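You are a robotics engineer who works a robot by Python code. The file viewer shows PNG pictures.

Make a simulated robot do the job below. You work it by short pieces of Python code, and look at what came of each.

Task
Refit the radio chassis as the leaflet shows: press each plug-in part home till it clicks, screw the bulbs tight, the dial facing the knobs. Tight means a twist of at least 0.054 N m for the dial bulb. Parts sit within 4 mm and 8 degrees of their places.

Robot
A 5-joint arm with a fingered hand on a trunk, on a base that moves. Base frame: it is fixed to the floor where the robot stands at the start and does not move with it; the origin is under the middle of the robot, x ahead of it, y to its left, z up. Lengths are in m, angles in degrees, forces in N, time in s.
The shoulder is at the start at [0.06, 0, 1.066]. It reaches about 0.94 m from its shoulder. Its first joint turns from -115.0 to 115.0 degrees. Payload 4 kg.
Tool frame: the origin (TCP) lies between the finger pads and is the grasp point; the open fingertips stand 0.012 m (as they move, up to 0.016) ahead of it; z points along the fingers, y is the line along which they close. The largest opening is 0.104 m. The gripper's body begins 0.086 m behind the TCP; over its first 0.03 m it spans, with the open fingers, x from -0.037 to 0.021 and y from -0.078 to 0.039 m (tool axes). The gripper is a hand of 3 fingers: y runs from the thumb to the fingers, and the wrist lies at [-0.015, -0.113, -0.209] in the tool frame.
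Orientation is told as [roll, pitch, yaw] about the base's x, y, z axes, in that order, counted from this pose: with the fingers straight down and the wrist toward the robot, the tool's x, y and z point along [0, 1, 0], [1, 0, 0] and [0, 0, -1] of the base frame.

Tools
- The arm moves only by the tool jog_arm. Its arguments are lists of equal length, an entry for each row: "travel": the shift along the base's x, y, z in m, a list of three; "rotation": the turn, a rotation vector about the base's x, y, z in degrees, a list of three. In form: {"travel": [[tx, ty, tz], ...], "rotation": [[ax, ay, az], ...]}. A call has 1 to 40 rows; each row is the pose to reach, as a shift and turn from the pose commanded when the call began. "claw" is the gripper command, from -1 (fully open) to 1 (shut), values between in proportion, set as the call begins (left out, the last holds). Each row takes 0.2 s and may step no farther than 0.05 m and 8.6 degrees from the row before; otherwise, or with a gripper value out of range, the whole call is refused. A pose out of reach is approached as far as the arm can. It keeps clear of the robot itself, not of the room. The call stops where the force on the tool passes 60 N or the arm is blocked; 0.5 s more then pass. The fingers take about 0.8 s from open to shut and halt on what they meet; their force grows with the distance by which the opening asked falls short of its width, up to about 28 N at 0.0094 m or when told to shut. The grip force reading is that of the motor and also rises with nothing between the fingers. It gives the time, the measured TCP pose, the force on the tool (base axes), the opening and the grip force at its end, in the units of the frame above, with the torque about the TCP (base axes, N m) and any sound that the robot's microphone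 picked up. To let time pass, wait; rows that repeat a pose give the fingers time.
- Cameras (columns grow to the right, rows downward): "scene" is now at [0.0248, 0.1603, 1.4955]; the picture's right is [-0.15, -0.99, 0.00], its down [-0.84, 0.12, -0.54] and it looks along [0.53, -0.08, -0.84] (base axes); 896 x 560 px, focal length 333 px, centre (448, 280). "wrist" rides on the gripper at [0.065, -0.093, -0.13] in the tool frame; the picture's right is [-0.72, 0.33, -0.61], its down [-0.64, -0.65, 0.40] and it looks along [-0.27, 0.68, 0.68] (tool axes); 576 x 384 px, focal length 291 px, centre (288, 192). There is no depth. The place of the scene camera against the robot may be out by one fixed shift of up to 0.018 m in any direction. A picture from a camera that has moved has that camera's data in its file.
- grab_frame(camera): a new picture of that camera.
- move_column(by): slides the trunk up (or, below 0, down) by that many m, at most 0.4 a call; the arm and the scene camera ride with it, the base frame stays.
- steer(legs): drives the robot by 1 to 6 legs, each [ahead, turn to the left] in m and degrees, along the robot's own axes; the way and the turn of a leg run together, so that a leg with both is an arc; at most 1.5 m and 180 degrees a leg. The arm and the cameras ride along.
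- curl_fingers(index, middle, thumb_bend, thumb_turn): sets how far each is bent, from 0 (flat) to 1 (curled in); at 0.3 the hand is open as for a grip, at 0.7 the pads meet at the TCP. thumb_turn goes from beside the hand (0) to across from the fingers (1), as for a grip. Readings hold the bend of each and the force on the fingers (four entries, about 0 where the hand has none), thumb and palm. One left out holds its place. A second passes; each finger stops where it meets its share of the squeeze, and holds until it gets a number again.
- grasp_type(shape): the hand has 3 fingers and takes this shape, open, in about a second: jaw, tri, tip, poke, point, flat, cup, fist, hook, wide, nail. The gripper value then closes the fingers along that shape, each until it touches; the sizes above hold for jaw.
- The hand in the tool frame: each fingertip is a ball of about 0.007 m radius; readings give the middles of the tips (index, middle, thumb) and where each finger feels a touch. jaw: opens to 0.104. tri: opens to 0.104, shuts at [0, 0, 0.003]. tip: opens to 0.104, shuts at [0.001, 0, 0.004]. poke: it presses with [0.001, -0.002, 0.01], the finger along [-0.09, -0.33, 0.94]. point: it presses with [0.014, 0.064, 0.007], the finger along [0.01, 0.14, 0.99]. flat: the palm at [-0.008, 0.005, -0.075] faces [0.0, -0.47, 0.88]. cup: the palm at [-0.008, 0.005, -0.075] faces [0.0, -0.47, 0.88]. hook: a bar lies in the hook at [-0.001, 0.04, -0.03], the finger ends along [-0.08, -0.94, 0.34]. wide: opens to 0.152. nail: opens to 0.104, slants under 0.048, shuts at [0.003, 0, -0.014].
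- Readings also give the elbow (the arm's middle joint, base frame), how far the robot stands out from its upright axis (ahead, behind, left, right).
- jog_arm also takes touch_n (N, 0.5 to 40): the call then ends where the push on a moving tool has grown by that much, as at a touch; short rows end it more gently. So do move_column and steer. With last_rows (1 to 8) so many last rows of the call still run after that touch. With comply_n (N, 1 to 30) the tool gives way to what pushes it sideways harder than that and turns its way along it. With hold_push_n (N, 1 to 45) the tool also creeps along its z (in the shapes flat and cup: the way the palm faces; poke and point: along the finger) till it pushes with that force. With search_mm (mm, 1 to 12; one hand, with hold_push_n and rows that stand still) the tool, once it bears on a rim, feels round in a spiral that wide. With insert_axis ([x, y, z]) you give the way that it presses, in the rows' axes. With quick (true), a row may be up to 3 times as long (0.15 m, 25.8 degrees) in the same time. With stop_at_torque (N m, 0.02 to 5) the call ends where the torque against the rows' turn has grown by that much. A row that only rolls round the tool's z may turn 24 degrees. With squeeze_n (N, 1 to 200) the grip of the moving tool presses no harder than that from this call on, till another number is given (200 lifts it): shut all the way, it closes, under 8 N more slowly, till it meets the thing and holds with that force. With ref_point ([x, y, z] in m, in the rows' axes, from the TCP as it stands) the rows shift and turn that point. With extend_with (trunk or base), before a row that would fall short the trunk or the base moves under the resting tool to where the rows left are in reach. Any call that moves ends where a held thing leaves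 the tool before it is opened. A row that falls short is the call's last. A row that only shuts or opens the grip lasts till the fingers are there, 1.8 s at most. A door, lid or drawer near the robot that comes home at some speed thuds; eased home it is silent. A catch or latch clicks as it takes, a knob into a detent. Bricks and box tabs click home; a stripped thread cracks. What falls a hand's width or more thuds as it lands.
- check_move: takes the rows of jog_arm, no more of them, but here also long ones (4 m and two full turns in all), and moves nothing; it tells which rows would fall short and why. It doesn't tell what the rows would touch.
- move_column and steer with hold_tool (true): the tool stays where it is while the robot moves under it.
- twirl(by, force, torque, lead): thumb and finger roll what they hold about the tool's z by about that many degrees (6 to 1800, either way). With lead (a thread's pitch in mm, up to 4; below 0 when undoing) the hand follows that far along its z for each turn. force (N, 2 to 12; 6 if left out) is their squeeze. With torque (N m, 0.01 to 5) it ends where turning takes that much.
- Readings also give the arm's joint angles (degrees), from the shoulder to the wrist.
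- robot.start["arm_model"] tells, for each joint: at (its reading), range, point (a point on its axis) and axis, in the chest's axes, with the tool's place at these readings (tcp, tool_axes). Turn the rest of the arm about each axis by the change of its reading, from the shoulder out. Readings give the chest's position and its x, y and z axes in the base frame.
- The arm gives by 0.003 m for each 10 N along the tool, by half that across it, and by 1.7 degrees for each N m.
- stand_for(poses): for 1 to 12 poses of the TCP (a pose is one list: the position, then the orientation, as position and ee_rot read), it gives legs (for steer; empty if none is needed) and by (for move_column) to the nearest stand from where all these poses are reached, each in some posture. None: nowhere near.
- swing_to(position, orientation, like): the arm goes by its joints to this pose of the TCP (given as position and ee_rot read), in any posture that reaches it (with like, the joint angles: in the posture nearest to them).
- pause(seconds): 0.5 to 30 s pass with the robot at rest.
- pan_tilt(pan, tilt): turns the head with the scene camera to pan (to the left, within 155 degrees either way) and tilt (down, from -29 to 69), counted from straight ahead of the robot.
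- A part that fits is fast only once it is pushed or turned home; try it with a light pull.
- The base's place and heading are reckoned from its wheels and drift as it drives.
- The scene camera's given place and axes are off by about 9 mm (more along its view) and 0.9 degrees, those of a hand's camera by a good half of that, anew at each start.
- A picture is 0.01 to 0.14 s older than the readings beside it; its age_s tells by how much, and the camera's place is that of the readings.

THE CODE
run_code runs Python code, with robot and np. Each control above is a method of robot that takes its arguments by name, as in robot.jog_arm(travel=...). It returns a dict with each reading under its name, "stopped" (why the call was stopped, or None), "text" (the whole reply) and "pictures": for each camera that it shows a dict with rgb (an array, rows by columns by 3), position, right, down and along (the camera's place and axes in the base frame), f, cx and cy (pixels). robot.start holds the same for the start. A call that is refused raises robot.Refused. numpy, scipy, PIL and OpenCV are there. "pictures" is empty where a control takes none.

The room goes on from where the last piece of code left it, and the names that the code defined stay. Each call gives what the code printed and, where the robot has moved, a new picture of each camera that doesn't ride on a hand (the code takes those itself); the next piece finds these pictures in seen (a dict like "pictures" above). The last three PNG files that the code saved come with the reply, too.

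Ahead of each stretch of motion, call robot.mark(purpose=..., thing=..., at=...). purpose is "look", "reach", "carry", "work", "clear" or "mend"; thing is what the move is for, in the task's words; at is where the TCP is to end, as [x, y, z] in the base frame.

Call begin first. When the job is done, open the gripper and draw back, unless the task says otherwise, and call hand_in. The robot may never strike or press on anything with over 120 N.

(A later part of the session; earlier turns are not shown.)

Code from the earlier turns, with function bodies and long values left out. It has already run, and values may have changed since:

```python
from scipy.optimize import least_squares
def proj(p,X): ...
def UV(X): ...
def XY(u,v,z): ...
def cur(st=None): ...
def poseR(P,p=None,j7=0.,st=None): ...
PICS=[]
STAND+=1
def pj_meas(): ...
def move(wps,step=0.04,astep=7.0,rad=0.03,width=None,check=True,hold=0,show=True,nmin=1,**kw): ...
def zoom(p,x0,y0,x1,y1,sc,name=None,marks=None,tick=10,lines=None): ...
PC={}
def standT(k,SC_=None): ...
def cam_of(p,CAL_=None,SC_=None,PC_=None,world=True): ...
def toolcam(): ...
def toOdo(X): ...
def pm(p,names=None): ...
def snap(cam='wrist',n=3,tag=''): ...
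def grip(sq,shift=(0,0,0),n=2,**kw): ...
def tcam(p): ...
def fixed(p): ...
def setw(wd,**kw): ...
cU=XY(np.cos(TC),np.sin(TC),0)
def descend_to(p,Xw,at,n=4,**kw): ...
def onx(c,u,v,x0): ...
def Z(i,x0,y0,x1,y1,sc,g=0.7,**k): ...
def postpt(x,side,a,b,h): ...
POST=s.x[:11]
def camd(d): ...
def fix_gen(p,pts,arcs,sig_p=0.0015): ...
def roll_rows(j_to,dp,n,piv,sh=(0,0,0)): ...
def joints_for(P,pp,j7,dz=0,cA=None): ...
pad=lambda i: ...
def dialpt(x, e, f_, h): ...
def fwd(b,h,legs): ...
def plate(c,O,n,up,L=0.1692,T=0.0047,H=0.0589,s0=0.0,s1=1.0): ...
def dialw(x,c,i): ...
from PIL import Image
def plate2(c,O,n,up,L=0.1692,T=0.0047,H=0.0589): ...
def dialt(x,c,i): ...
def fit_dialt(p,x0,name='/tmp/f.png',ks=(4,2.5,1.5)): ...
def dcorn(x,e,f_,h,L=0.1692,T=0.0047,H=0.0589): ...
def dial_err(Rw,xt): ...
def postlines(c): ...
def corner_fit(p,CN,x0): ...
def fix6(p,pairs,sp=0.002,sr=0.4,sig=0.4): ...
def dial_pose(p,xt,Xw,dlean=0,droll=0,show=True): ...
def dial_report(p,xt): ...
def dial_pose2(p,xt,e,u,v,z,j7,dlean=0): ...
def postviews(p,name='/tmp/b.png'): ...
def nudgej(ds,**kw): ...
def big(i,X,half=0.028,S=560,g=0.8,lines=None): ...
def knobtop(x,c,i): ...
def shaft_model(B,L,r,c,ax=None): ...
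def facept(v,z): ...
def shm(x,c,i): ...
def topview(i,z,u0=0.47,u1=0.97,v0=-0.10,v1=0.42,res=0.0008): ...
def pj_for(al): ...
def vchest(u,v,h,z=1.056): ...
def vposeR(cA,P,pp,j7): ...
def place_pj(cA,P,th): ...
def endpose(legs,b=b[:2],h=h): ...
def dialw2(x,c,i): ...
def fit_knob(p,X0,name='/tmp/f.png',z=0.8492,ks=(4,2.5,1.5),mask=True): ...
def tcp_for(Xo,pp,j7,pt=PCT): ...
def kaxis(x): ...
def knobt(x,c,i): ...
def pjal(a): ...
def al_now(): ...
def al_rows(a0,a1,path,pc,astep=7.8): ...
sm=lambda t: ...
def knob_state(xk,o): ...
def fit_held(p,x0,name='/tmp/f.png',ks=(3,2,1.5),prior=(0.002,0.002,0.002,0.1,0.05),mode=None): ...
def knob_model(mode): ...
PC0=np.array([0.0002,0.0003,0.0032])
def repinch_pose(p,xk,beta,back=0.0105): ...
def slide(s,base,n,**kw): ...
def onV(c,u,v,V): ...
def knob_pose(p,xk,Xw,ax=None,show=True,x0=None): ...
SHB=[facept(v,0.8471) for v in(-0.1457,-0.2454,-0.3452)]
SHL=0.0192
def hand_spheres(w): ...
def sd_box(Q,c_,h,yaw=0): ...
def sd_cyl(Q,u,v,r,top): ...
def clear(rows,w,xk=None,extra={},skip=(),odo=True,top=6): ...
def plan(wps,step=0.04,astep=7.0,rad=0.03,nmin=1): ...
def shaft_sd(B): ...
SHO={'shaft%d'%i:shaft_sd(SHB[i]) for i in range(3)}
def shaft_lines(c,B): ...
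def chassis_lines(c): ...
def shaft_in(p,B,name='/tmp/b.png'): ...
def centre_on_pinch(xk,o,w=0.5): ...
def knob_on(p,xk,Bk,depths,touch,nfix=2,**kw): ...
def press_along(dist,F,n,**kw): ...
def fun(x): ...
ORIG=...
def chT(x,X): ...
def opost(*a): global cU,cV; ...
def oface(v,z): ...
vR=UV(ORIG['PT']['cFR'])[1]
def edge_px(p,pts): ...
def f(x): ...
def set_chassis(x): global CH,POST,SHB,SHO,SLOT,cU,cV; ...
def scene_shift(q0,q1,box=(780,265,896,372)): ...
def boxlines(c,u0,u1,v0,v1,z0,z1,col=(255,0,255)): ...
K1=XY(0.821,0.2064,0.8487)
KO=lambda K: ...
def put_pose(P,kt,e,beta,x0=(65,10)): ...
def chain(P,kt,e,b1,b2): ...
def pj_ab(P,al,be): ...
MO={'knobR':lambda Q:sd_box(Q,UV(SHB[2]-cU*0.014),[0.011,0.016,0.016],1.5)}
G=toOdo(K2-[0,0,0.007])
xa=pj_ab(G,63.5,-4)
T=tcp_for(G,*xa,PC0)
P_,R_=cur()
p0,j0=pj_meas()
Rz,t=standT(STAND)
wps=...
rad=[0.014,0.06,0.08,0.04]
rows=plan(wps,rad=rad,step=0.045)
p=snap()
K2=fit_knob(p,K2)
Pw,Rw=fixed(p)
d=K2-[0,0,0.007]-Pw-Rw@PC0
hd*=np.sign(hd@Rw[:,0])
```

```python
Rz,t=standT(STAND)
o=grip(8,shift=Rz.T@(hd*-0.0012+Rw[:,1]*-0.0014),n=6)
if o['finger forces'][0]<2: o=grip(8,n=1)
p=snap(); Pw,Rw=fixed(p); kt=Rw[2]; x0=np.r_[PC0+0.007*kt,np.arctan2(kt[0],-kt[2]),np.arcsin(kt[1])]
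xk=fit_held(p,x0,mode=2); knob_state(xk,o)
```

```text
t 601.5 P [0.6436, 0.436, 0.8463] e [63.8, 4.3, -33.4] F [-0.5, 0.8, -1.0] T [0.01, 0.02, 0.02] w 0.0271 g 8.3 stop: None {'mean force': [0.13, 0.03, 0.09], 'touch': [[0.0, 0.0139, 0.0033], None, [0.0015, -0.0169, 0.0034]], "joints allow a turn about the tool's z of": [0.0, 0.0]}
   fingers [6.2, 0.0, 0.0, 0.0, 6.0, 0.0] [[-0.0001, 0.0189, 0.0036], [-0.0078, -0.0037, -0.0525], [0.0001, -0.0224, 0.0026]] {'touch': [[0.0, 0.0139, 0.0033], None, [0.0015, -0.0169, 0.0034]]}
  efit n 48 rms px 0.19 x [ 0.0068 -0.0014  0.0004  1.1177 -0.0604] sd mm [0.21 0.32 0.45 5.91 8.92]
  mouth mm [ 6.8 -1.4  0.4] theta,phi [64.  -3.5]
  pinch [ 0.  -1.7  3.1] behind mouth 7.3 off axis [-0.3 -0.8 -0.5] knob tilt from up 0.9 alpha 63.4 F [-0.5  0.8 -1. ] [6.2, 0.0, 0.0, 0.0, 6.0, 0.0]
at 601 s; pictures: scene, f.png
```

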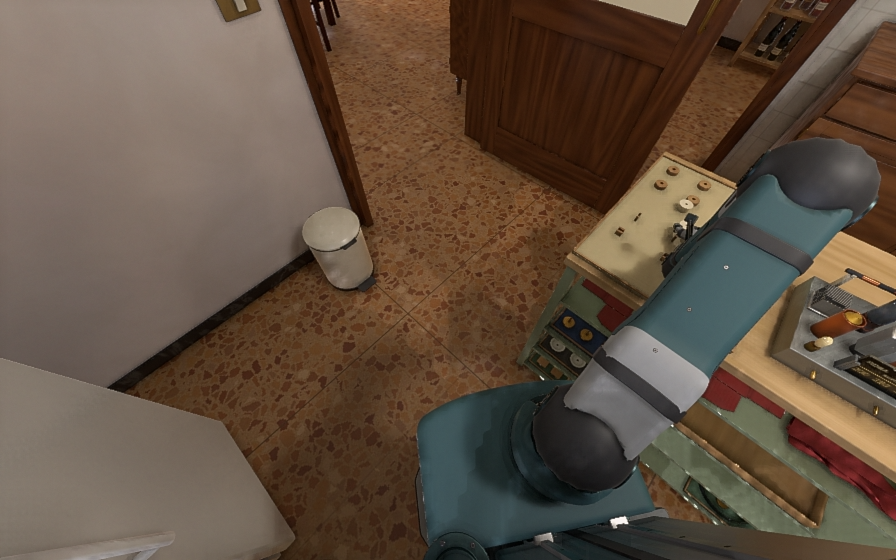

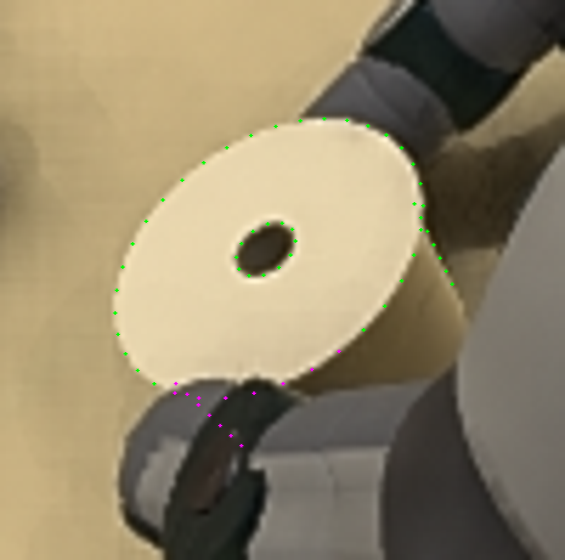

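```python
def knob_low(R,xk):
    k=R@kaxis(xk); return (R@xk[:3]-0.0219*k)[2]-0.0146*np.sqrt(1-k[2]**2)
def plan_put(xk,u,v,e=29,b1=-22,gap=0.003,lift=0.03):
    P_,R_=cur(); zf=P_[2]+knob_low(R_,xk)+0.0146*np.sqrt(max(0,1-(R_@kaxis(xk))[2]**2)); print('  floor by readings',zf)
    Pp=toOdo(XY(u,v,0.85)); kt=kaxis(xk); x=put_pose(Pp,kt,e,b1); R=poseR(Pp,*x); Pp[2]=zf+gap-knob_low(R,xk); print('  put',x.round(1),chain(Pp,kt,e,b1,13),joints_for(Pp,*x))
    p0,j0=pj_meas(); mid=(P_+Pp)/2; mid[2]=max(P_[2],Pp[2])+lift*0.7
    wps=[(P_+[0,0,lift*0.7],p0+3,j0-3),(np.r_[Pp[:2]*0.85+P_[:2]*0.15,Pp[2]+lift*0.6],x[0]-3,x[1]+4),(Pp,*x)]
    return wps,zf
wps,zf=plan_put(xk,0.752,0.118)
rows=plan(wps,rad=[0.012,0.012],step=0.02,astep=7.5); print(len(rows)); clear(rows[1:],0.0205,xk,{'K1':KO(K1)},top=6,skip=('bench',)); clear(rows[-1:],0.0245,None,{'K1':KO(K1)},top=4,skip=('bench',))
print([np.round((r[0]-cur()[0])*1000,0).tolist() for r in rows])
```

```text
floor by readings 0.8286978577635334
  put [74.6 14.1] (array([74.6, 14.1]), array([36. , 26.2]), np.float64(106.8), np.float64(63.1)) (array([57.7, 56.8, 59.2, 48.7, 14.1]), np.float64(0.0))
13
  clearance [('tray', np.float64(5.7), 'knob', 11), ('rodR', np.float64(16.8), 'knob', 0), ('dialhR', np.float64(45.9), 'body', 0), ('K1', np.float64(47.9), 'knob', 0), ('can1', np.float64(53.7), 'index', 11), ('b1', np.float64(54.3), 'body', 0)]
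  clearance [('tray', np.float64(8.3), 'index', 0), ('rodR', np.float64(49.1), 'thumb', 0), ('can1', np.float64(49.9), 'index', 0), ('plugh', np.float64(61.4), 'middle', 0)]
[[0.0, 0.0, 7.0], [1.0, -1.0, 19.0], [3.0, -6.0, 22.0], [5.0, -11.0, 23.0], [8.0, -15.0, 23.0], [10.0, -20.0, 24.0], [13.0, -25.0, 25.0], [15.0, -30.0, 26.0], [17.0, -35.0, 26.0], [20.0, -40.0, 27.0], [22.0, -45.0, 26.0], [25.0, -51.0, 16.0], [27.0, -54.0, 10.0]]
at 601 s; pictures: none, as the robot has not moved
```

```python
robot.mark(purpose='carry',thing='knob',at=wps[-1][0].tolist())
o=move(wps,rad=[0.012,0.012],step=0.02,astep=7.5)
o=nudgej([(0,0,-z,0,0) for z in(1.5,2.8,4,5,6,7,8)],touch_n=2.0)
p=snap(); xk=fit_held(p,xk,mode=2); knob_state(xk,o); P_,R_=cur(); print('low point',P_[2]+knob_low(R_,xk))
```

```text
t 604.6 P [0.6693, 0.3835, 0.8558] e [3.9, 21.7, 2.2] F [-0.1, -0.1, -0.1] T [0.01, -0.03, -0.01] w 0.0266 g 8.3 stop: None {'touch': [[0.0004, 0.0142, 0.0024], None, [0.0009, -0.016, 0.0028]], "joints allow a turn about the tool's z of": [0.0, 0.0]}
   err mm [ 1.4 -1.7  1.3] rot [-0.08 -0.3  -0.09]
t 606.6 P [0.6697, 0.383, 0.8494] e [3.9, 21.7, 2.2] F [-0.7, 1.0, 2.1] T [-0.01, 0.0, 0.01] w 0.026 g 8.0 stop: stopped in row 7: the force on the tool changed by as much as was asked; the commanded pose now lies on the row's line, as far along as the tool got {'touch': [[0.0, 0.0148, 0.0033], None, [0.0015, -0.0161, 0.0032]], "joints allow a turn about the tool's z of": [0.0, 0.0], 'stopped in row 7': "the force on the tool changed by as much as was asked; the commanded pose now lies on the row's line, as far along as the tool got"}
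  F bench [-0.3  1.2  2.1] [6.2, 0.1, 0.1, 0.1, 6.7, 0.0] HEARD None
  efit n 46 rms px 0.29 x [ 0.0066 -0.0012  0.0011  1.1583 -0.0729] sd mm [0.23 0.35 0.5  7.07 9.36]
  mouth mm [ 6.6 -1.2  1.1] theta,phi [66.4 -4.2]
  pinch [-0.4 -2.2  3.2] behind mouth 7.2 off axis [-0.4 -1.6 -0.7] knob tilt from up 62.9 alpha 3.7 F [-0.7  1.   2.1] [6.2, 0.1, 0.1, 0.1, 6.7, 0.0]
low point 0.8262741226253442
at 607 s; pictures: scene, f.png
```

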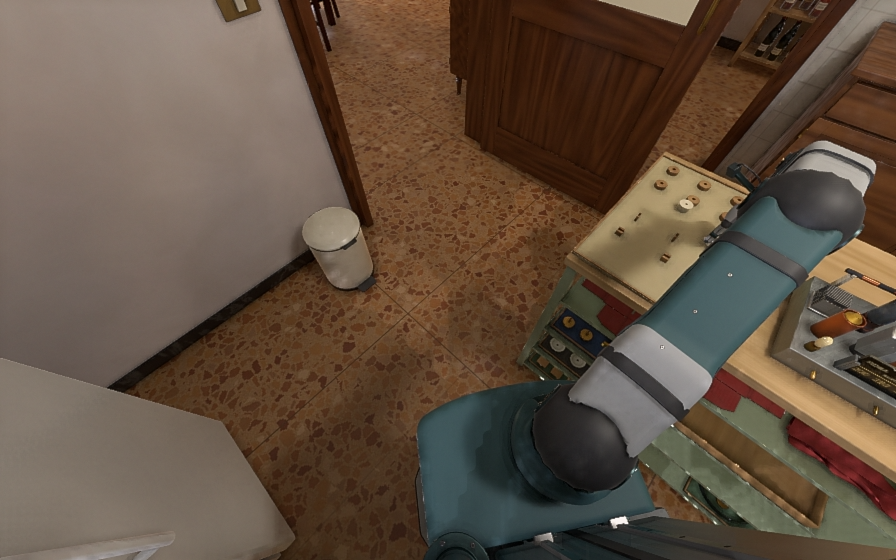

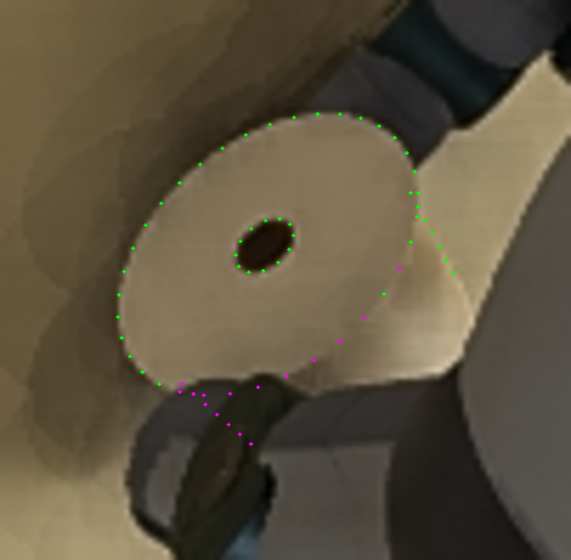

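```python
def predict_lying(p,xk):
    Pw,Rw=fixed(p); k=Rw@kaxis(xk); M=Pw+Rw@xk[:3]; h=k.copy(); h[2]=0; h/=np.linalg.norm(h); up=np.array([0,0,1.])
    n=lambda k_:(up-k_*k_[2])/np.linalg.norm(up-k_*k_[2])
    E=M-0.0219*k-0.0146*n(k); k2=h*np.cos(np.radians(4.6))+up*np.sin(np.radians(4.6)); return E+0.0146*n(k2)+0.0219*k2,k2
def to_tool(p,M,k):
    Pw,Rw=fixed(p); kt=Rw.T@k; return np.r_[Rw.T@(M-Pw),np.arctan2(kt[0],-kt[2]),np.arcsin(kt[1])]
M,k2=predict_lying(p,xk)
o=setw(0.039)
p=snap(); x0=to_tool(p,M,k2); print(x0[:3]*1000,np.degrees(x0[3:]),o['fingertips'])
zoom(p,200,170,340,310,6,'/tmp/a.png',tick=10,marks=[tuple(u) for u in knob_model(1)(x0,tcam(p),0)[0]])
xk=fit_held(p,x0,ks=(4,2.5,1.5),mode=1,prior=(0.003,0.003,0.003,0.1,0.1))
```

```text
t 607.8 P [0.6687, 0.3815, 0.8491] e [3.9, 21.7, 2.2] F [0.1, -0.4, 0.5] T [-0.01, 0.01, 0.0] w 0.0396 g 0.0 stop: None {'mean force': [-0.17, 0.1, 0.48], "joints allow a turn about the tool's z of": [0.0, 0.0]}
[16.8157  1.3881  8.3021] [87.301  4.362] [[0.0002, 0.0269, 0.004], [-0.0085, -0.0041, -0.0481], [-0.0001, -0.0277, 0.003]]
  efit n 36 rms px 0.39 x [ 0.0158 -0.0009  0.0073  1.5752  0.1568] sd mm [0.24 0.37 0.54 6.79 5.81]
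  mouth mm [15.8 -0.9  7.3] theta,phi [90.3  9. ]
at 608 s; pictures: scene, a.png, f.png
```

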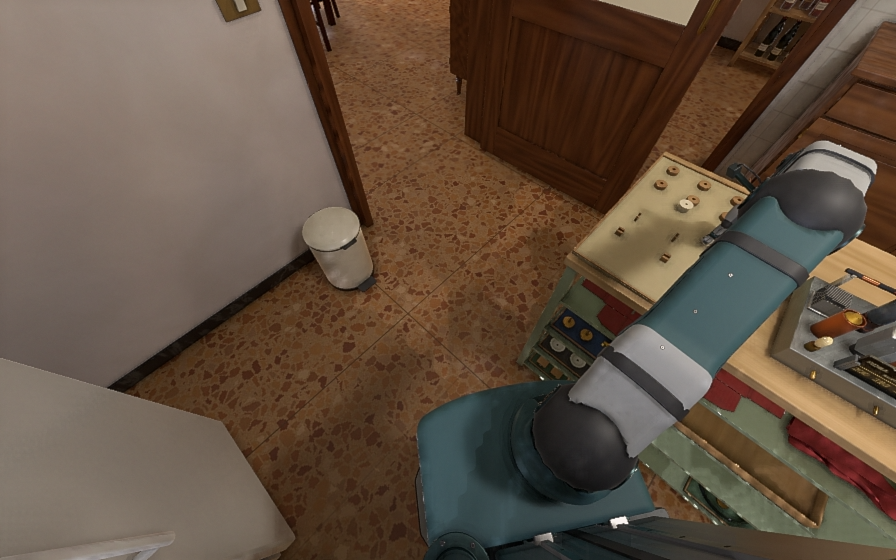

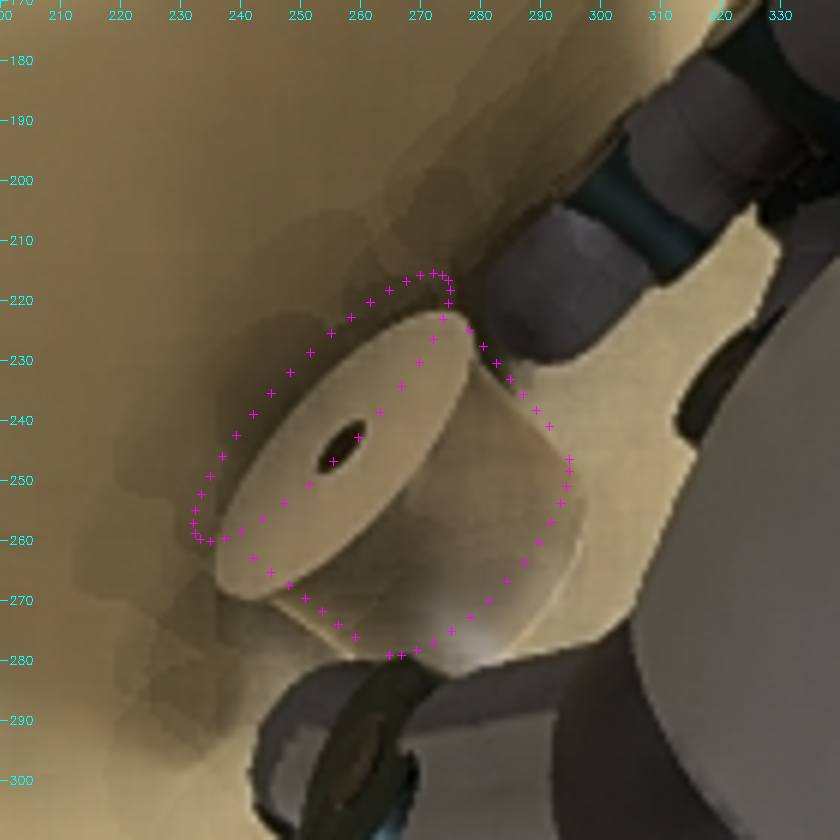

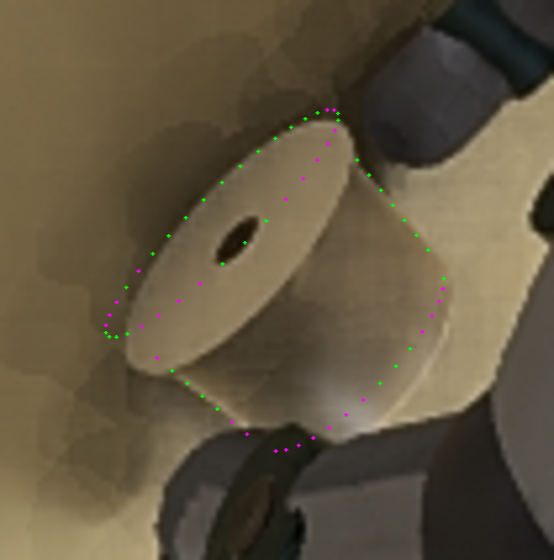

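```python
def at_px(x0,uv):
    tc=toolcam(); d=tc['along']+tc['right']*(uv[0]-288)/291+tc['down']*(uv[1]-192)/291; x=x0.copy(); x[:3]=tc['position']+d*((x0[:3]-tc['position'])@tc['along']); return x
x1=at_px(x0,(256.8,244.5)); x1[3]-=np.radians(3)
xk=fit_held(p,x1,ks=(3,2,1.5),mode=1,prior=(0.003,0.003,0.003,0.1,0.1))
Pw,Rw=fixed(p); kW=Rw@kaxis(xk); MW=Pw+Rw@xk[:3]
print('axis elev',np.degrees(np.arcsin(kW[2])),'az',np.degrees(np.arctan2(*UV(kW)[[1,0]])),'mouth',UV(MW),'pinch pt',UV(MW-kW*0.0105))
for b in(13,15): s,base,x0=repinch_pose(p,xk,b)
```

```text
efit n 53 rms px 0.28 x [ 0.0126 -0.0009  0.0089  1.466  -0.0052] sd mm [0.18 0.3  0.45 4.06 4.74]
  mouth mm [12.6 -0.9  8.9] theta,phi [84.  -0.3]
axis elev 9.406866123852756 az 68.86521903902624 mouth [0.7514 0.1254 0.8426] pinch pt [0.7476 0.1158 0.8409]
  shift mm [-4.7  3.4 -6. ] p,j7 [74.2 13.7] -> [37.5 21.2] theta 97.5 (array([ 58.2,  43.6, 101. , -17.2,  21.2]), np.float64(0.0))
  shift mm [-4.8  3.4 -6. ] p,j7 [74.2 13.7] -> [35.3 21.4] theta 98.3 (array([ 58.3,  43.8, 102.3, -20.8,  21.4]), np.float64(0.0))
at 608 s; pictures: f.png
```

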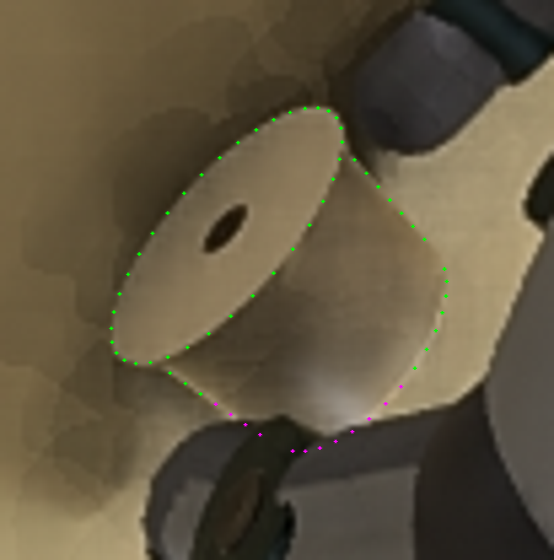

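```python
for b,back in((15,0.0105),(15,0.0135),(18,0.0135)):
    s,base,x0=repinch_pose(p,xk,b,back); clear([(s[:3],poseR(s[:3],s[3],s[4]))],0.0265,None,top=3,skip=('bench',))
    for j in(1,0):
        s2,_=knob_pose(p,x0,SHB[j]-cU*0.003,show=False); print('   shaft',j,s2[3:].round(1),joints_for(s2[:3],s2[3],s2[4])[0],end=''); clear([(s2[:3],poseR(s2[:3],s2[3],s2[4]))],0.02,None,MO,top=5)
```

```text
shift mm [-4.8  3.4 -6. ] p,j7 [74.2 13.7] -> [35.3 21.4] theta 98.3 (array([ 58.3,  43.8, 102.3, -20.8,  21.4]), np.float64(0.0))
  clearance [('tray', np.float64(-0.7), 'thumb', 0), ('rodR', np.float64(44.4), 'thumb', 0), ('fuseh', np.float64(51.9), 'middle', 0)]
   shaft 1 [80.3 47.3] [97.6 47.4 77.9 45.  47.3]  clearance [('chassis', np.float64(1.5), 'index', 0), ('bench', np.float64(9.4), 'index', 0), ('posts', np.float64(10.3), 'index', 0), ('dial', np.float64(14.3), 'index', 0), ('knobR', np.float64(22.9), 'middle', 0)]
   shaft 0 [81.3 54.4] [90.6 38.  95.5 37.9 54.4]  clearance [('chassis', np.float64(1.5), 'index', 0), ('bench', np.float64(9.0), 'index', 0), ('posts', np.float64(10.4), 'index', 0), ('dial', np.float64(14.4), 'index', 0), ('L1', np.float64(22.6), 'thumb', 0)]
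  shift mm [-5.9  0.7 -6.5] p,j7 [74.2 13.7] -> [35.4 21.1] theta 98.0 (array([ 58.5,  43.7, 102.5, -20.8,  21.1]), np.float64(0.0))
  clearance [('tray', np.float64(-1.2), 'thumb', 0), ('rodR', np.float64(47.1), 'thumb', 0), ('fuseh', np.float64(49.2), 'middle', 0)]
   shaft 1 [80.5 47. ] [97.8 47.2 78.2 45.1 47. ]  clearance [('chassis', np.float64(4.3), 'index', 0), ('bench', np.float64(9.4), 'index', 0), ('posts', np.float64(13.0), 'index', 0), ('dial', np.float64(17.0), 'index', 0), ('knobR', np.float64(23.3), 'middle', 0)]
   shaft 0 [81.6 54.1] [90.8 37.8 95.7 38.  54.1]  clearance [('chassis', np.float64(4.3), 'index', 0), ('bench', np.float64(8.9), 'index', 0), ('posts', np.float64(13.1), 'index', 0), ('dial', np.float64(17.1), 'index', 0), ('L1', np.float64(25.4), 'thumb', 0)]
  shift mm [-6.   0.7 -6.6] p,j7 [74.2 13.7] -> [32.1 21.4] theta 99.1 (array([ 58.5,  44.2, 104.2, -26.2,  21.4]), np.float64(0.0))
  clearance [('tray', np.float64(-2.6), 'thumb', 0), ('rodR', np.float64(47.0), 'thumb', 0), ('fuseh', np.float64(48.5), 'middle', 0)]
   shaft 1 [79.2 47.5] [97.8 46.4 79.9 42.9 47.5]  clearance [('chassis', np.float64(5.2), 'index', 0), ('bench', np.float64(9.7), 'index', 0), ('posts', np.float64(14.5), 'index', 0), ('dial', np.float64(18.5), 'index', 0), ('knobR', np.float64(23.9), 'index', 0)]
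   shaft 0 [80.4 54.6] [90.8 37.2 97.  36.2 54.6]  clearance [('chassis', np.float64(5.1), 'index', 0), ('bench', np.float64(9.1), 'index', 0), ('posts', np.float64(14.6), 'index', 0), ('dial', np.float64(18.6), 'index', 0), ('L1', np.float64(25.4), 'thumb', 0)]
at 608 s; pictures: none, as the robot has not moved
```

```python
BACK=0.0135
s,base,x0=repinch_pose(p,xk,12,BACK); s[2]+=0.0007
robot.mark(purpose='reach',thing='knob',at=s[:3].tolist())
o=slide(s,base,8)
p=snap()
zoom(p,200,170,340,310,6,'/tmp/a.png',tick=10,marks=[tuple(u) for u in knob_model(1)(x0,tcam(p),0)[0]])
xk=fit_held(p,x0,ks=(3,2,1.5),mode=1,prior=(0.003,0.003,0.003,0.1,0.1)); knob_state(xk,o); print('off',(xk[:3]-BACK*kaxis(xk)-PC0)*1000)
```

```text
shift mm [-5.7  0.7 -6.4] p,j7 [74.2 13.7] -> [38.6 20.8] theta 96.9 (array([ 58.5,  43.5, 100.5, -15.4,  20.8]), np.float64(0.0))
t 610.5 P [0.6642, 0.3814, 0.8465] e [16.5, -12.0, -3.0] F [-0.7, -0.9, 2.7] T [0.02, 0.09, 0.02] w 0.0402 g 0.1 stop: None {'touch': [None, None, [-0.0066, -0.0295, 0.0112]], "joints allow a turn about the tool's z of": [0.0, 0.0]}
  efit n 55 rms px 0.29 x [0.0126 0.0002 0.0065 1.6956 0.0036] sd mm [0.18 0.3  0.46 3.73 3.89]
  mouth mm [12.6  0.2  6.5] theta,phi [97.2  0.2]
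  pinch [ 0.  -0.4  3.5] behind mouth 12.8 off axis [ 0.2 -0.6 -1.4] knob tilt from up 80.8 alpha 16.1 F [-0.7 -0.9  2.7] [0.1, 0.0, 0.1, 0.0, 2.4, 0.0]
off [-1.0196 -0.0998  1.6306]
at 610 s; pictures: scene, a.png, f.png
```

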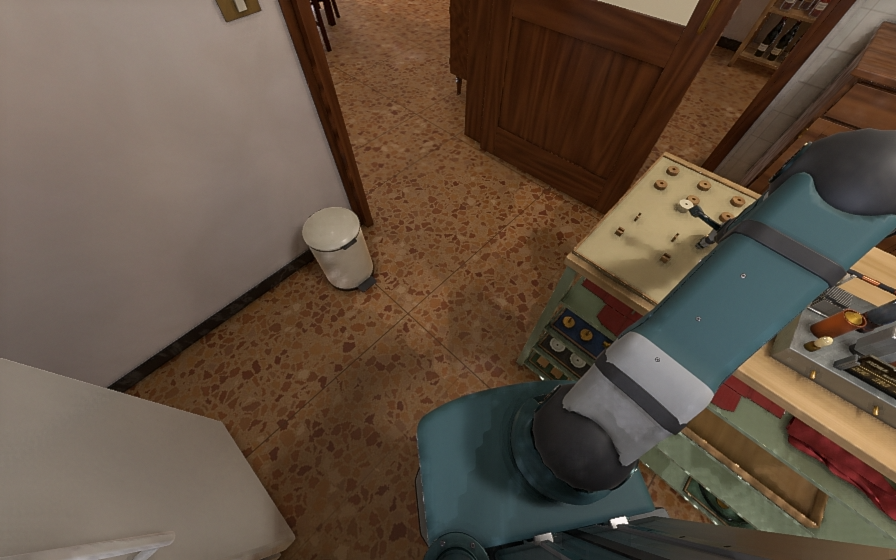

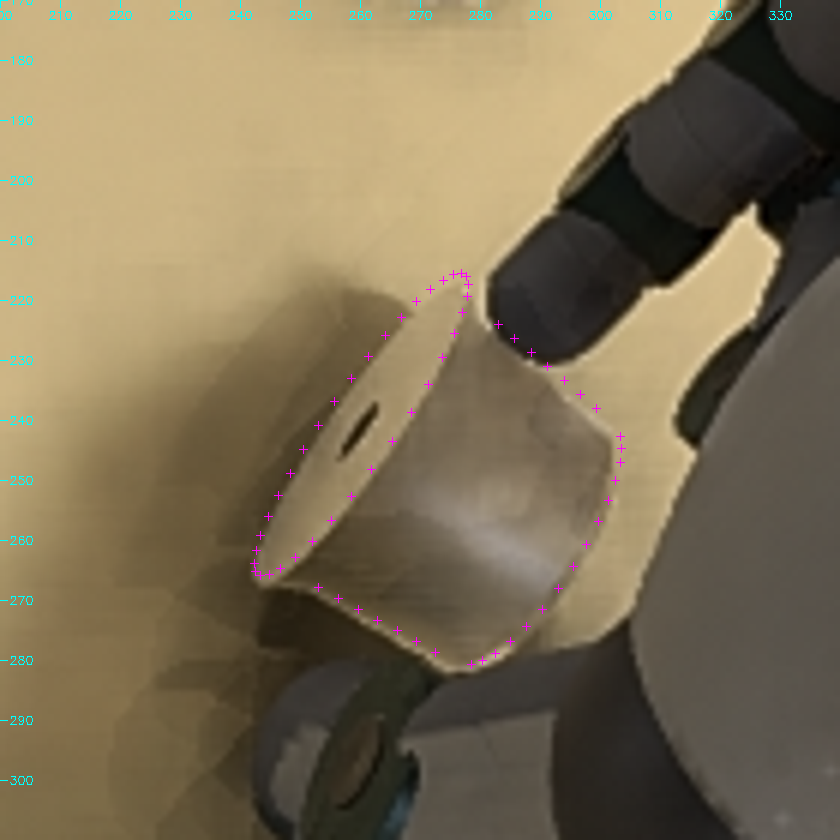

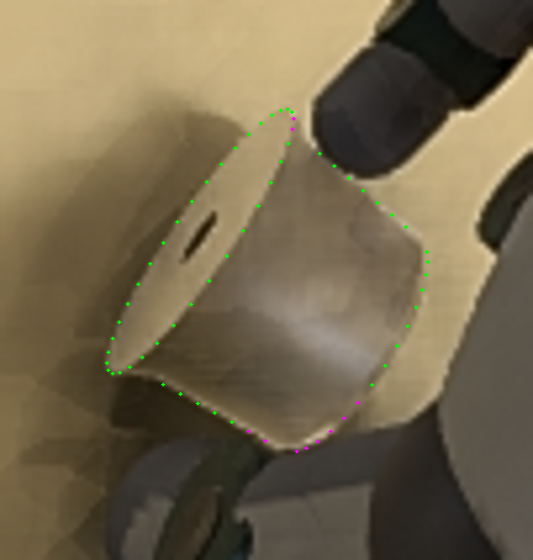

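```python
o=grip(8,n=1)
if min(o['finger forces'][0],o['finger forces'][4])<3: o=grip(8,n=1)
p=snap(); xk=fit_held(p,xk,ks=(2.5,1.5,1.2),mode=1); knob_state(xk,o)
```

```text
t 612.0 P [0.6637, 0.3817, 0.8446] e [16.5, -12.0, -2.9] F [0.4, 0.4, 0.7] T [-0.02, 0.01, 0.01] w 0.0238 g 8.2 stop: None {'mean force': [-0.23, -0.08, 1.02], 'touch': [[0.0008, 0.0136, 0.0053], None, [0.0007, -0.0143, 0.0027]], "joints allow a turn about the tool's z of": [0.0, 0.0]}
   fingers [6.6, 0.0, 0.1, 0.0, 6.6, 0.0] [[0.0, 0.0189, 0.0041], [-0.0081, -0.0026, -0.0531], [-0.0002, -0.0192, 0.0037]] {'touch': [[0.0008, 0.0136, 0.0053], None, [0.0007, -0.0143, 0.0027]]}
  efit n 48 rms px 0.21 x [ 0.0134  0.0005  0.0052  1.7064 -0.0067] sd mm [0.19 0.37 0.49 3.56 3.82]
  mouth mm [13.4  0.5  5.2] theta,phi [97.8 -0.4]
  pinch [-0.1 -0.1  3.9] behind mouth 13.5 off axis [-0.1 -0.7  0.5] knob tilt from up 81.5 alpha 16.1 F [0.4 0.4 0.7] [6.6, 0.0, 0.1, 0.0, 6.6, 0.0]
at 612 s; pictures: scene, f.png
```

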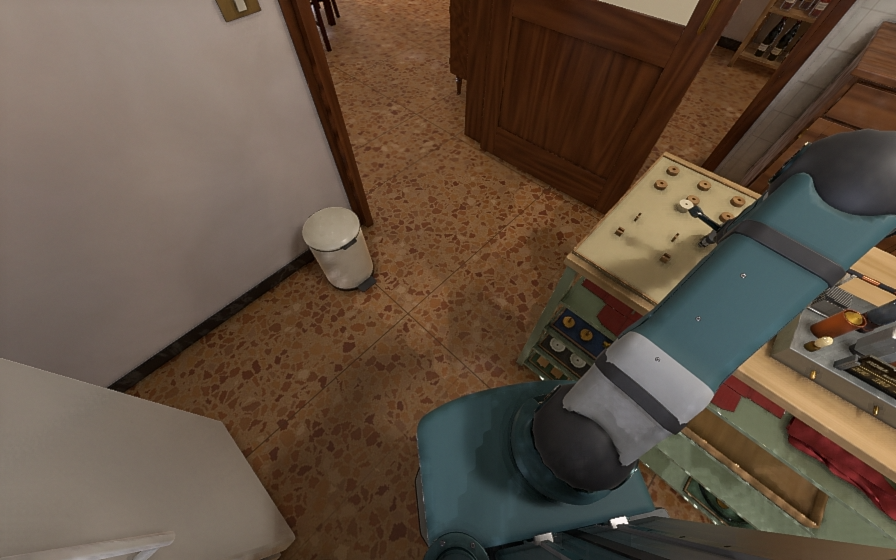

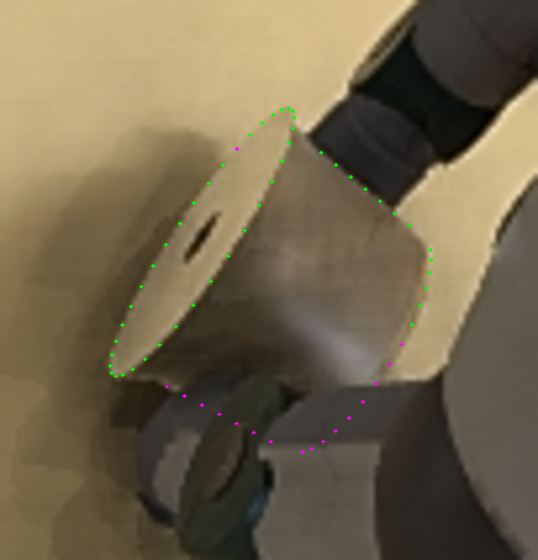

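```python
pR=[q_ for q_ in PICS if q_['cam']=='wrist' and abs(q_['st']['time_s']-594.5)<0.05][0]; PC[pR['id']]=PC[173].copy(); c=cam_of(pR)
q=snap('scene'); cs=cam_of(q)
prs=[(opost('R','bo','o','B'),(216.3,226.0)),(opost('R','fo','o','B'),(251.0,244.3)),(opost('R','fo','e','F'),(234,274)),(oface(vR,0.8702),(316.5,146.5))]
def f(x):
    r=[(proj(c,chT(x,X))-u)/1.0 for X,u in prs]
    r+=[(proj(cs,chT(x,ORIG['PT'][k]))-u)/1.0 for k,u in(('cFL',(789.5,347.2)),('cBL',(814.4,276.0)))]
    return np.concatenate(r)
s=least_squares(f,CH,x_scale=[.001,.001,.01]); print(s.x*[1000,1000,57.3],s.fun.round(1),CH*[1000,1000,57.3]); set_chassis(s.x)
zoom(q,760,260,896,430,6,'/tmp/c.png',tick=10,lines=chassis_lines(cs)+sum([shaft_lines(cs,B) for B in SHB[:2]],[]),marks=pm(q,['cFL','cBL']))
s,base=knob_pose(p,xk,SHB[1]-cU*(SHL+0.007)); P_=base[0]; p0,j0=base[1:3]
wps=[(P_+[0,0,0.04],p0+3,j0+3),(toOdo(XY(0.56,0.0,0.895)),62,45),(toOdo(XY(0.495,-0.10,0.88)),76,52),(s[:3]+toOdo(XY(-0.006,0.04,0.008))-toOdo(XY(0,0,0)),s[3],s[4]+2),(s[:3],s[3],s[4])]
rad=[0.025,0.06,0.05,0.025]
rows=plan(wps,rad=rad,step=0.038); print(len(rows)); clear(rows[1:],0.02,xk,{**SHO,**MO,'K1':KO(K1)},top=8)
```

```text
[12.6306  1.3753  3.3529] [-0.1  0.4 -0.3  0.4 -0.   0.6  0.1 -1.2  2.2  1.   1.1  0.2] [9.1333 0.2902 3.271 ]
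  to go (along, left, up) mm [-237.6 -371.6    3.2] axis yaw,elev [65.9  8.5] p,j7 [38.6 20.8] -> [80.9 45.8] (array([99.1, 45.3, 81.8, 43.9, 45.8]), np.float64(0.0)) y tilt -30.4
17
  clearance [('shaft1', np.float64(8.4), 'knob', 14), ('bench', np.float64(9.6), 'index', 15), ('chassis', np.float64(16.2), 'index', 8), ('shaft0', np.float64(16.4), 'knob', 11), ('L1', np.float64(21.0), 'index', 8), ('knobR', np.float64(25.5), 'index', 15), ('fuseh', np.float64(34.3), 'knob', 2), ('b2', np.float64(34.4), 'knob', 4)]
at 612 s; pictures: c.png
```

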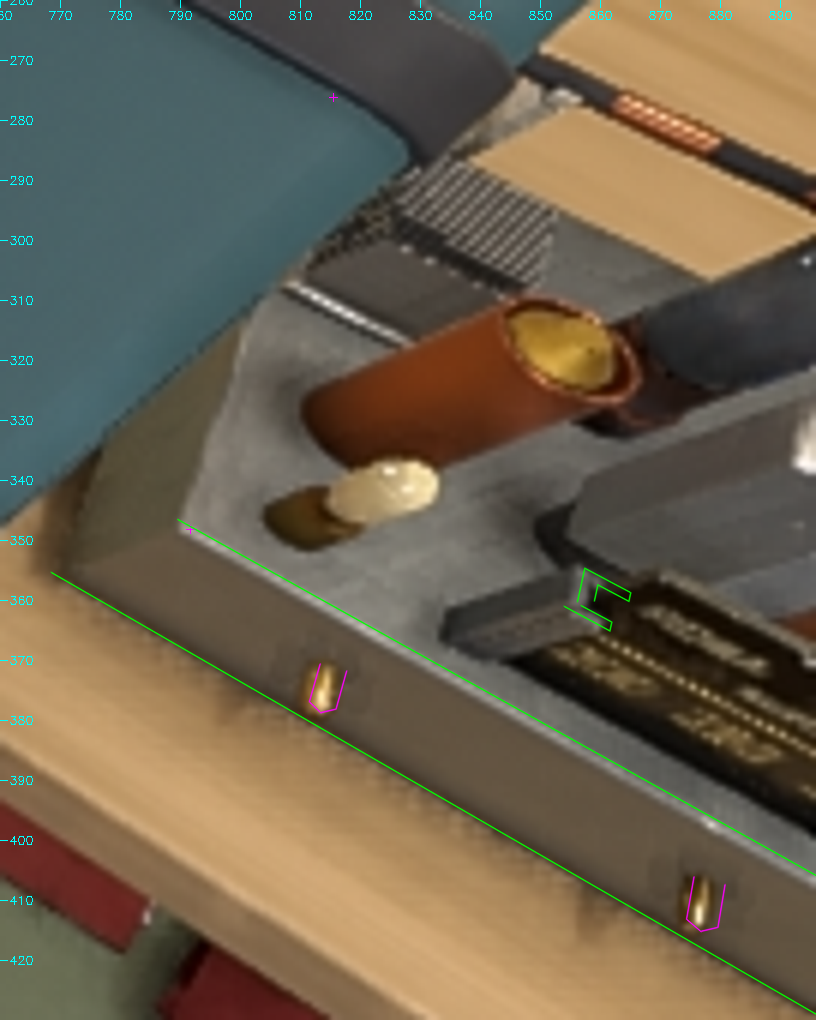

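```python
s2,_=knob_pose(p,xk,SHB[1]-cU*0.003,show=False)
robot.mark(purpose='carry',thing='knob',at=s2[:3].tolist())
o=move(wps,rad=rad,step=0.038,squeeze_n=9)
p=snap(); xk=fit_held(p,xk,ks=(2.5,1.5,1.2),mode=1); knob_state(xk,o); c=cam_of(p)
zoom(p,0,0,576,384,2,'/tmp/a.png',marks=pm(p,['D1','D2','L2','cFR']),tick=20,lines=sum([shaft_lines(c,B) for B in SHB[:2]],[])+chassis_lines(c))
Image.fromarray(Z(p['id'],205,185,315,295,9,tick=5,lines=shaft_lines(c,SHB[1]))).save('/tmp/b.png')
```

```text
t 615.8 P [0.5697, -0.0452, 0.8491] e [7.2, 30.8, -68.8] F [0.4, 0.0, -1.2] T [-0.03, 0.03, 0.0] w 0.0237 g 9.0 stop: None {'touch': [[0.0015, 0.0151, 0.0047], None, [0.0014, -0.0131, 0.0026]], "joints allow a turn about the tool's z of": [0.0, 0.0]}
   err mm [-0.2 -1.1 -1.2] rot [0.25 0.42 0.  ]
  efit n 47 rms px 0.20 x [0.0138 0.0007 0.0047 1.7135 0.0087] sd mm [0.2  0.38 0.49 3.65 3.73]
  mouth mm [13.8  0.7  4.7] theta,phi [98.2  0.5]
  pinch [-0.1 -0.1  3.9] behind mouth 13.9 off axis [-0.2 -0.8  1.2] knob tilt from up 91.1 alpha 6.2 F [ 0.4  0.  -1.2] [7.8, 0.0, 0.0, 0.0, 7.7, 0.0]
at 616 s; pictures: scene, f.png, a.png, b.png
```

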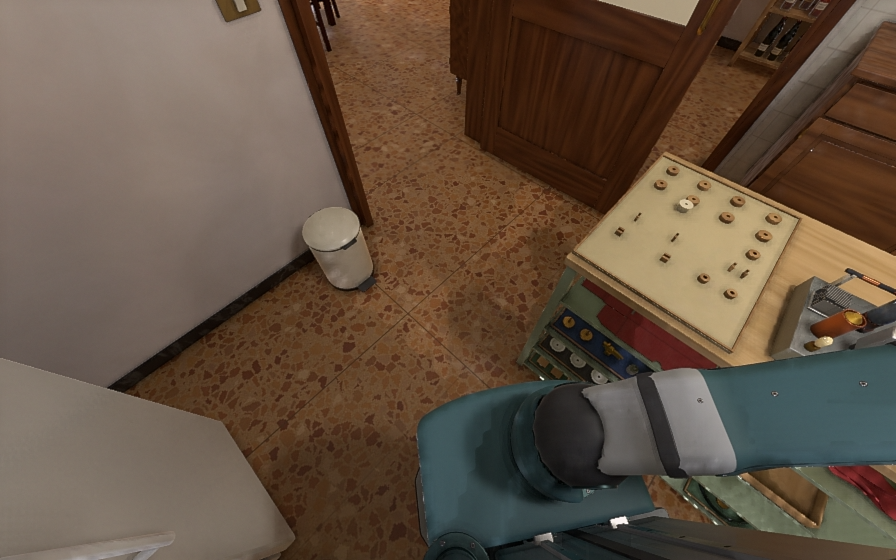

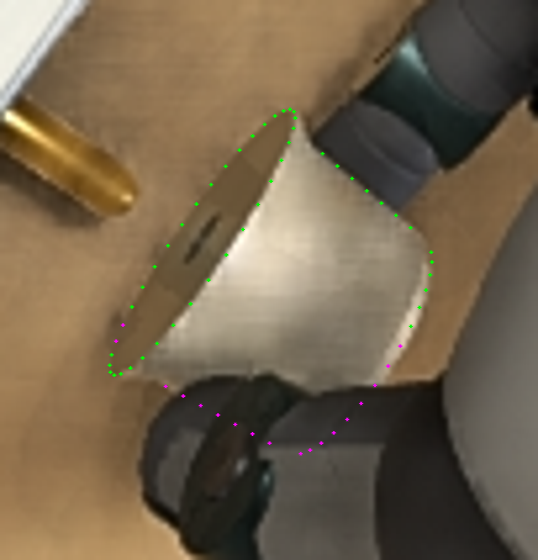

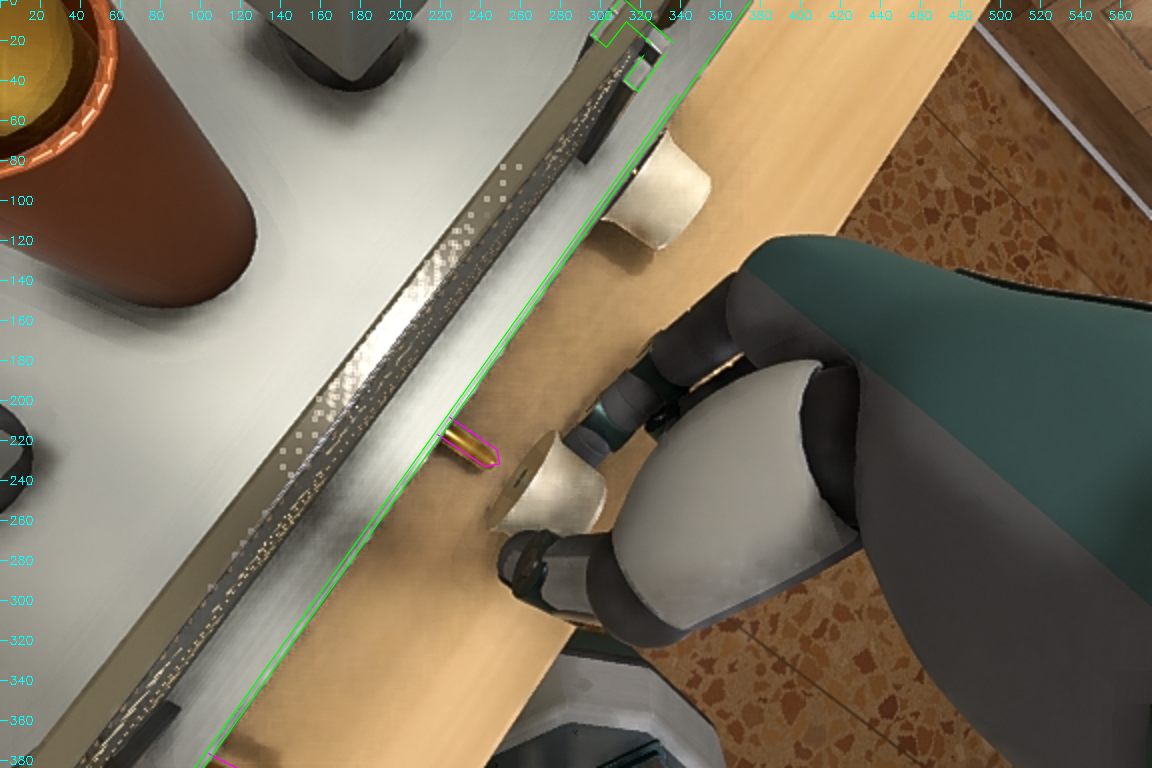

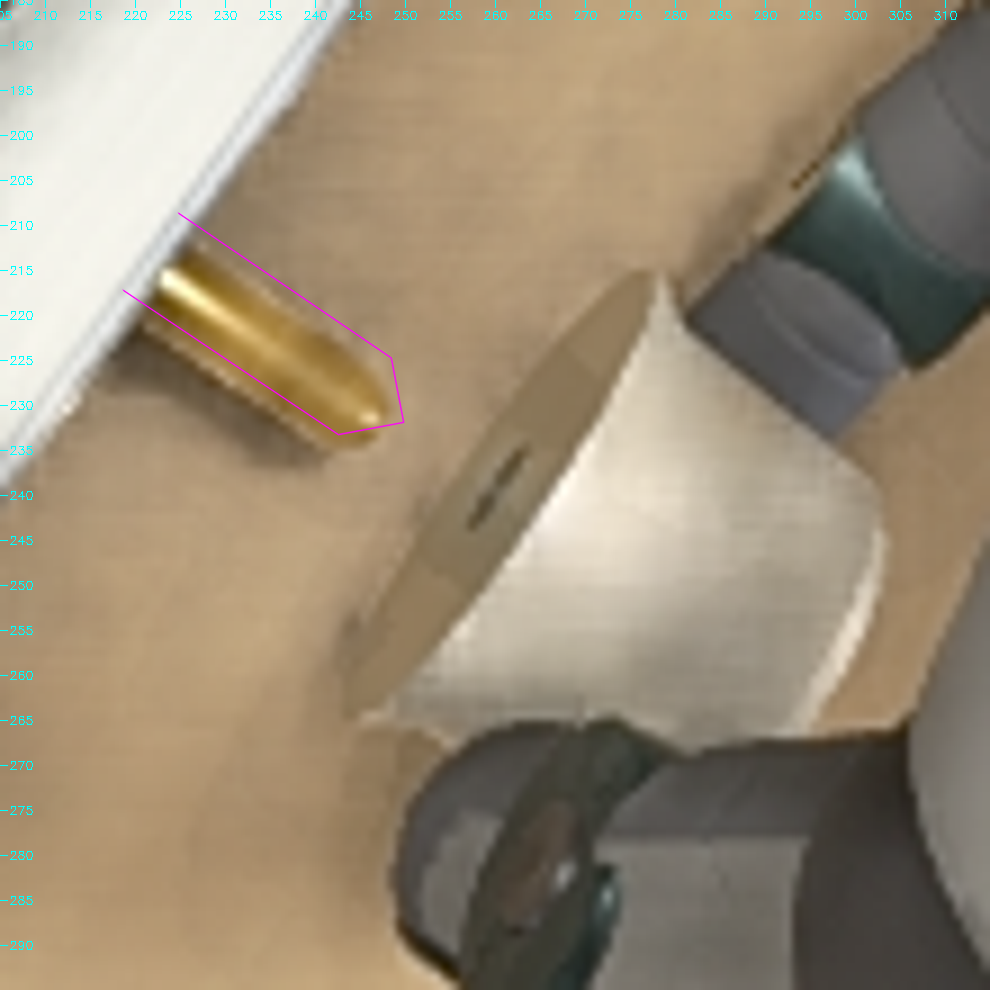

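```python
def postfoot(c): return [(proj(c,np.array([postpt(POST,sd,*k) for k in [('fi','e','0'),('fo','e','0'),('fo','e','F')]])),(255,0,255)) for sd in 'LR']
Image.fromarray(np.hstack([Z(p['id'],275,10,355,100,9,tick=5,lines=postlines(c)+postfoot(c)),Z(p['id'],55,335,125,384,9,tick=5,lines=postlines(c)+postfoot(c)+chassis_lines(c)).repeat(1,0)[:810] if False else np.pad(Z(p['id'],55,335,125,384,9,tick=5,lines=postfoot(c)+chassis_lines(c)),((0,369),(0,0),(0,0)))])).save('/tmp/a.png')
```

```text
at 616 s; pictures: a.png
```

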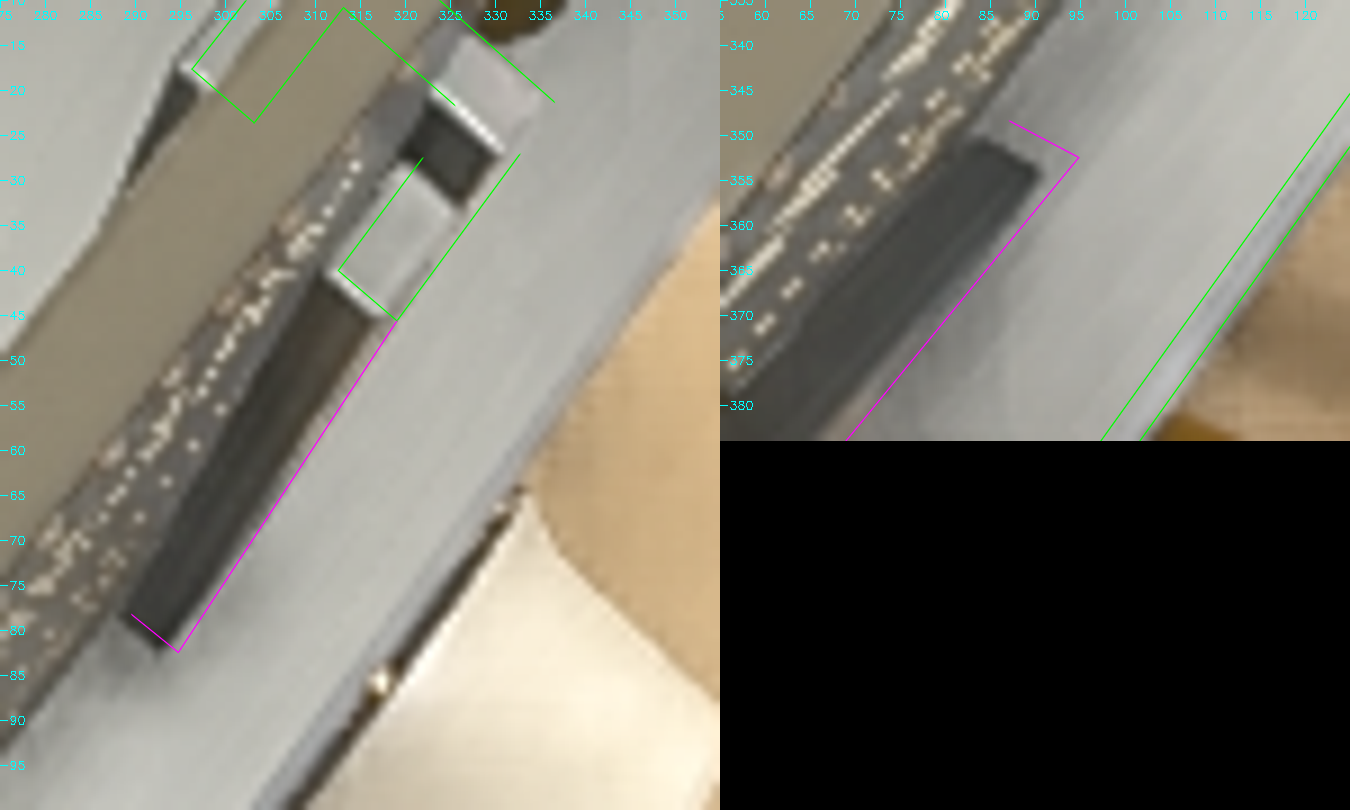

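```python
prs=[(opost('R','fo','e','0'),(292.8,82.5)),(opost('R','fi','e','0'),(288.0,78.8)),(opost('R','fo','e','F'),(317.3,45.3)),(opost('R','fi','e','F'),(311.0,40.0)),(opost('R','fo','o','B'),(335.5,21.3)),(opost('L','fo','e','0'),(91.0,354.2)),(opost('L','fi','e','0'),(84.0,350.0))]
fix6(p,[(chT(CH,X),np.array(u)) for X,u in prs],sp=0.002,sr=0.35,sig=0.5)
Bk=shaft_in(p,SHB[1]); xk2=centre_on_pinch(xk,o,0.7); s,base=knob_pose(p,xk2,Bk-cU*SHL)
```

```text
fix6 mm [-0.4 -0.5 -0.5] deg [-0.13  0.11  0.04] res [ 0.5  0.1  0.  -0.4  0.2  0.3 -0.1 -0.  -0.4 -0.   0.4 -0.  -0.4  0.1]
  efit n 24 rms px 0.21 x [ 0.0005 -0.0004  0.0028] sd mm [0.05 0.22 0.05]
  depth to pinch mm 0.6
  to go (along, left, up) mm [7.8 1.3 1.2] axis yaw,elev [-0.4 -1.2] p,j7 [81.3 45.7] -> [79.5 45.9] (array([98.5, 45. , 82.4, 42.2, 45.9]), np.float64(0.0)) y tilt -29.4
at 616 s; pictures: b.png
```

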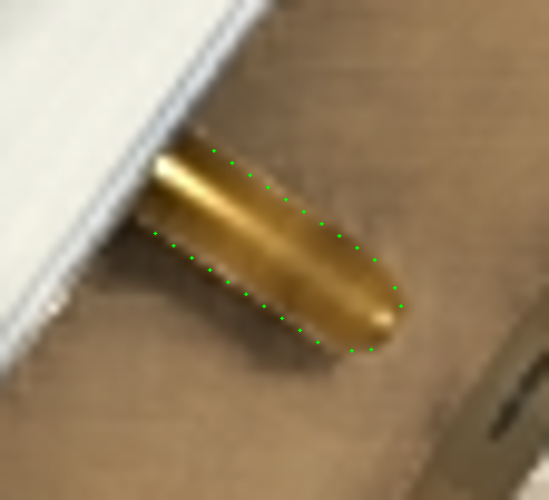

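```python
robot.mark(purpose='work',thing='knob',at=s2[:3].tolist())
o=knob_on(p,xk2,Bk,[-5,-2.2,0,2.2,4.6,7.2,9.8,12.4,14.5,16.2,17.8,19.4],5)
p=snap()
Image.fromarray(Z(p['id'],195,130,335,300,6,tick=5)).save('/tmp/b.png')
q=snap('scene')
```

```text
t 619.0 P [0.5926, -0.034, 0.8513] e [8.8, 29.7, -67.6] F [-1.9, -3.6, -2.4] T [0.0, 0.0, 0.01] w 0.0233 g 9.1 stop: stopped in row 12: the force on the tool changed by as much as was asked; the commanded pose now lies on the row's line, as far along as the tool got {'touch': [[-0.0009, 0.0156, 0.0048], None, [0.0003, -0.0117, 0.0019]], "joints allow a turn about the tool's z of": [0.0, 0.0], 'stopped in row 12': "the force on the tool changed by as much as was asked; the commanded pose now lies on the row's line, as far along as the tool got"}
  on shaft mm 17.8 F (along,left,up) [-3.1 -2.6 -2.4] [8.9, 0.1, 0.0, 0.0, 6.0, 0.0] HEARD None
at 619 s; pictures: scene, b.png
```

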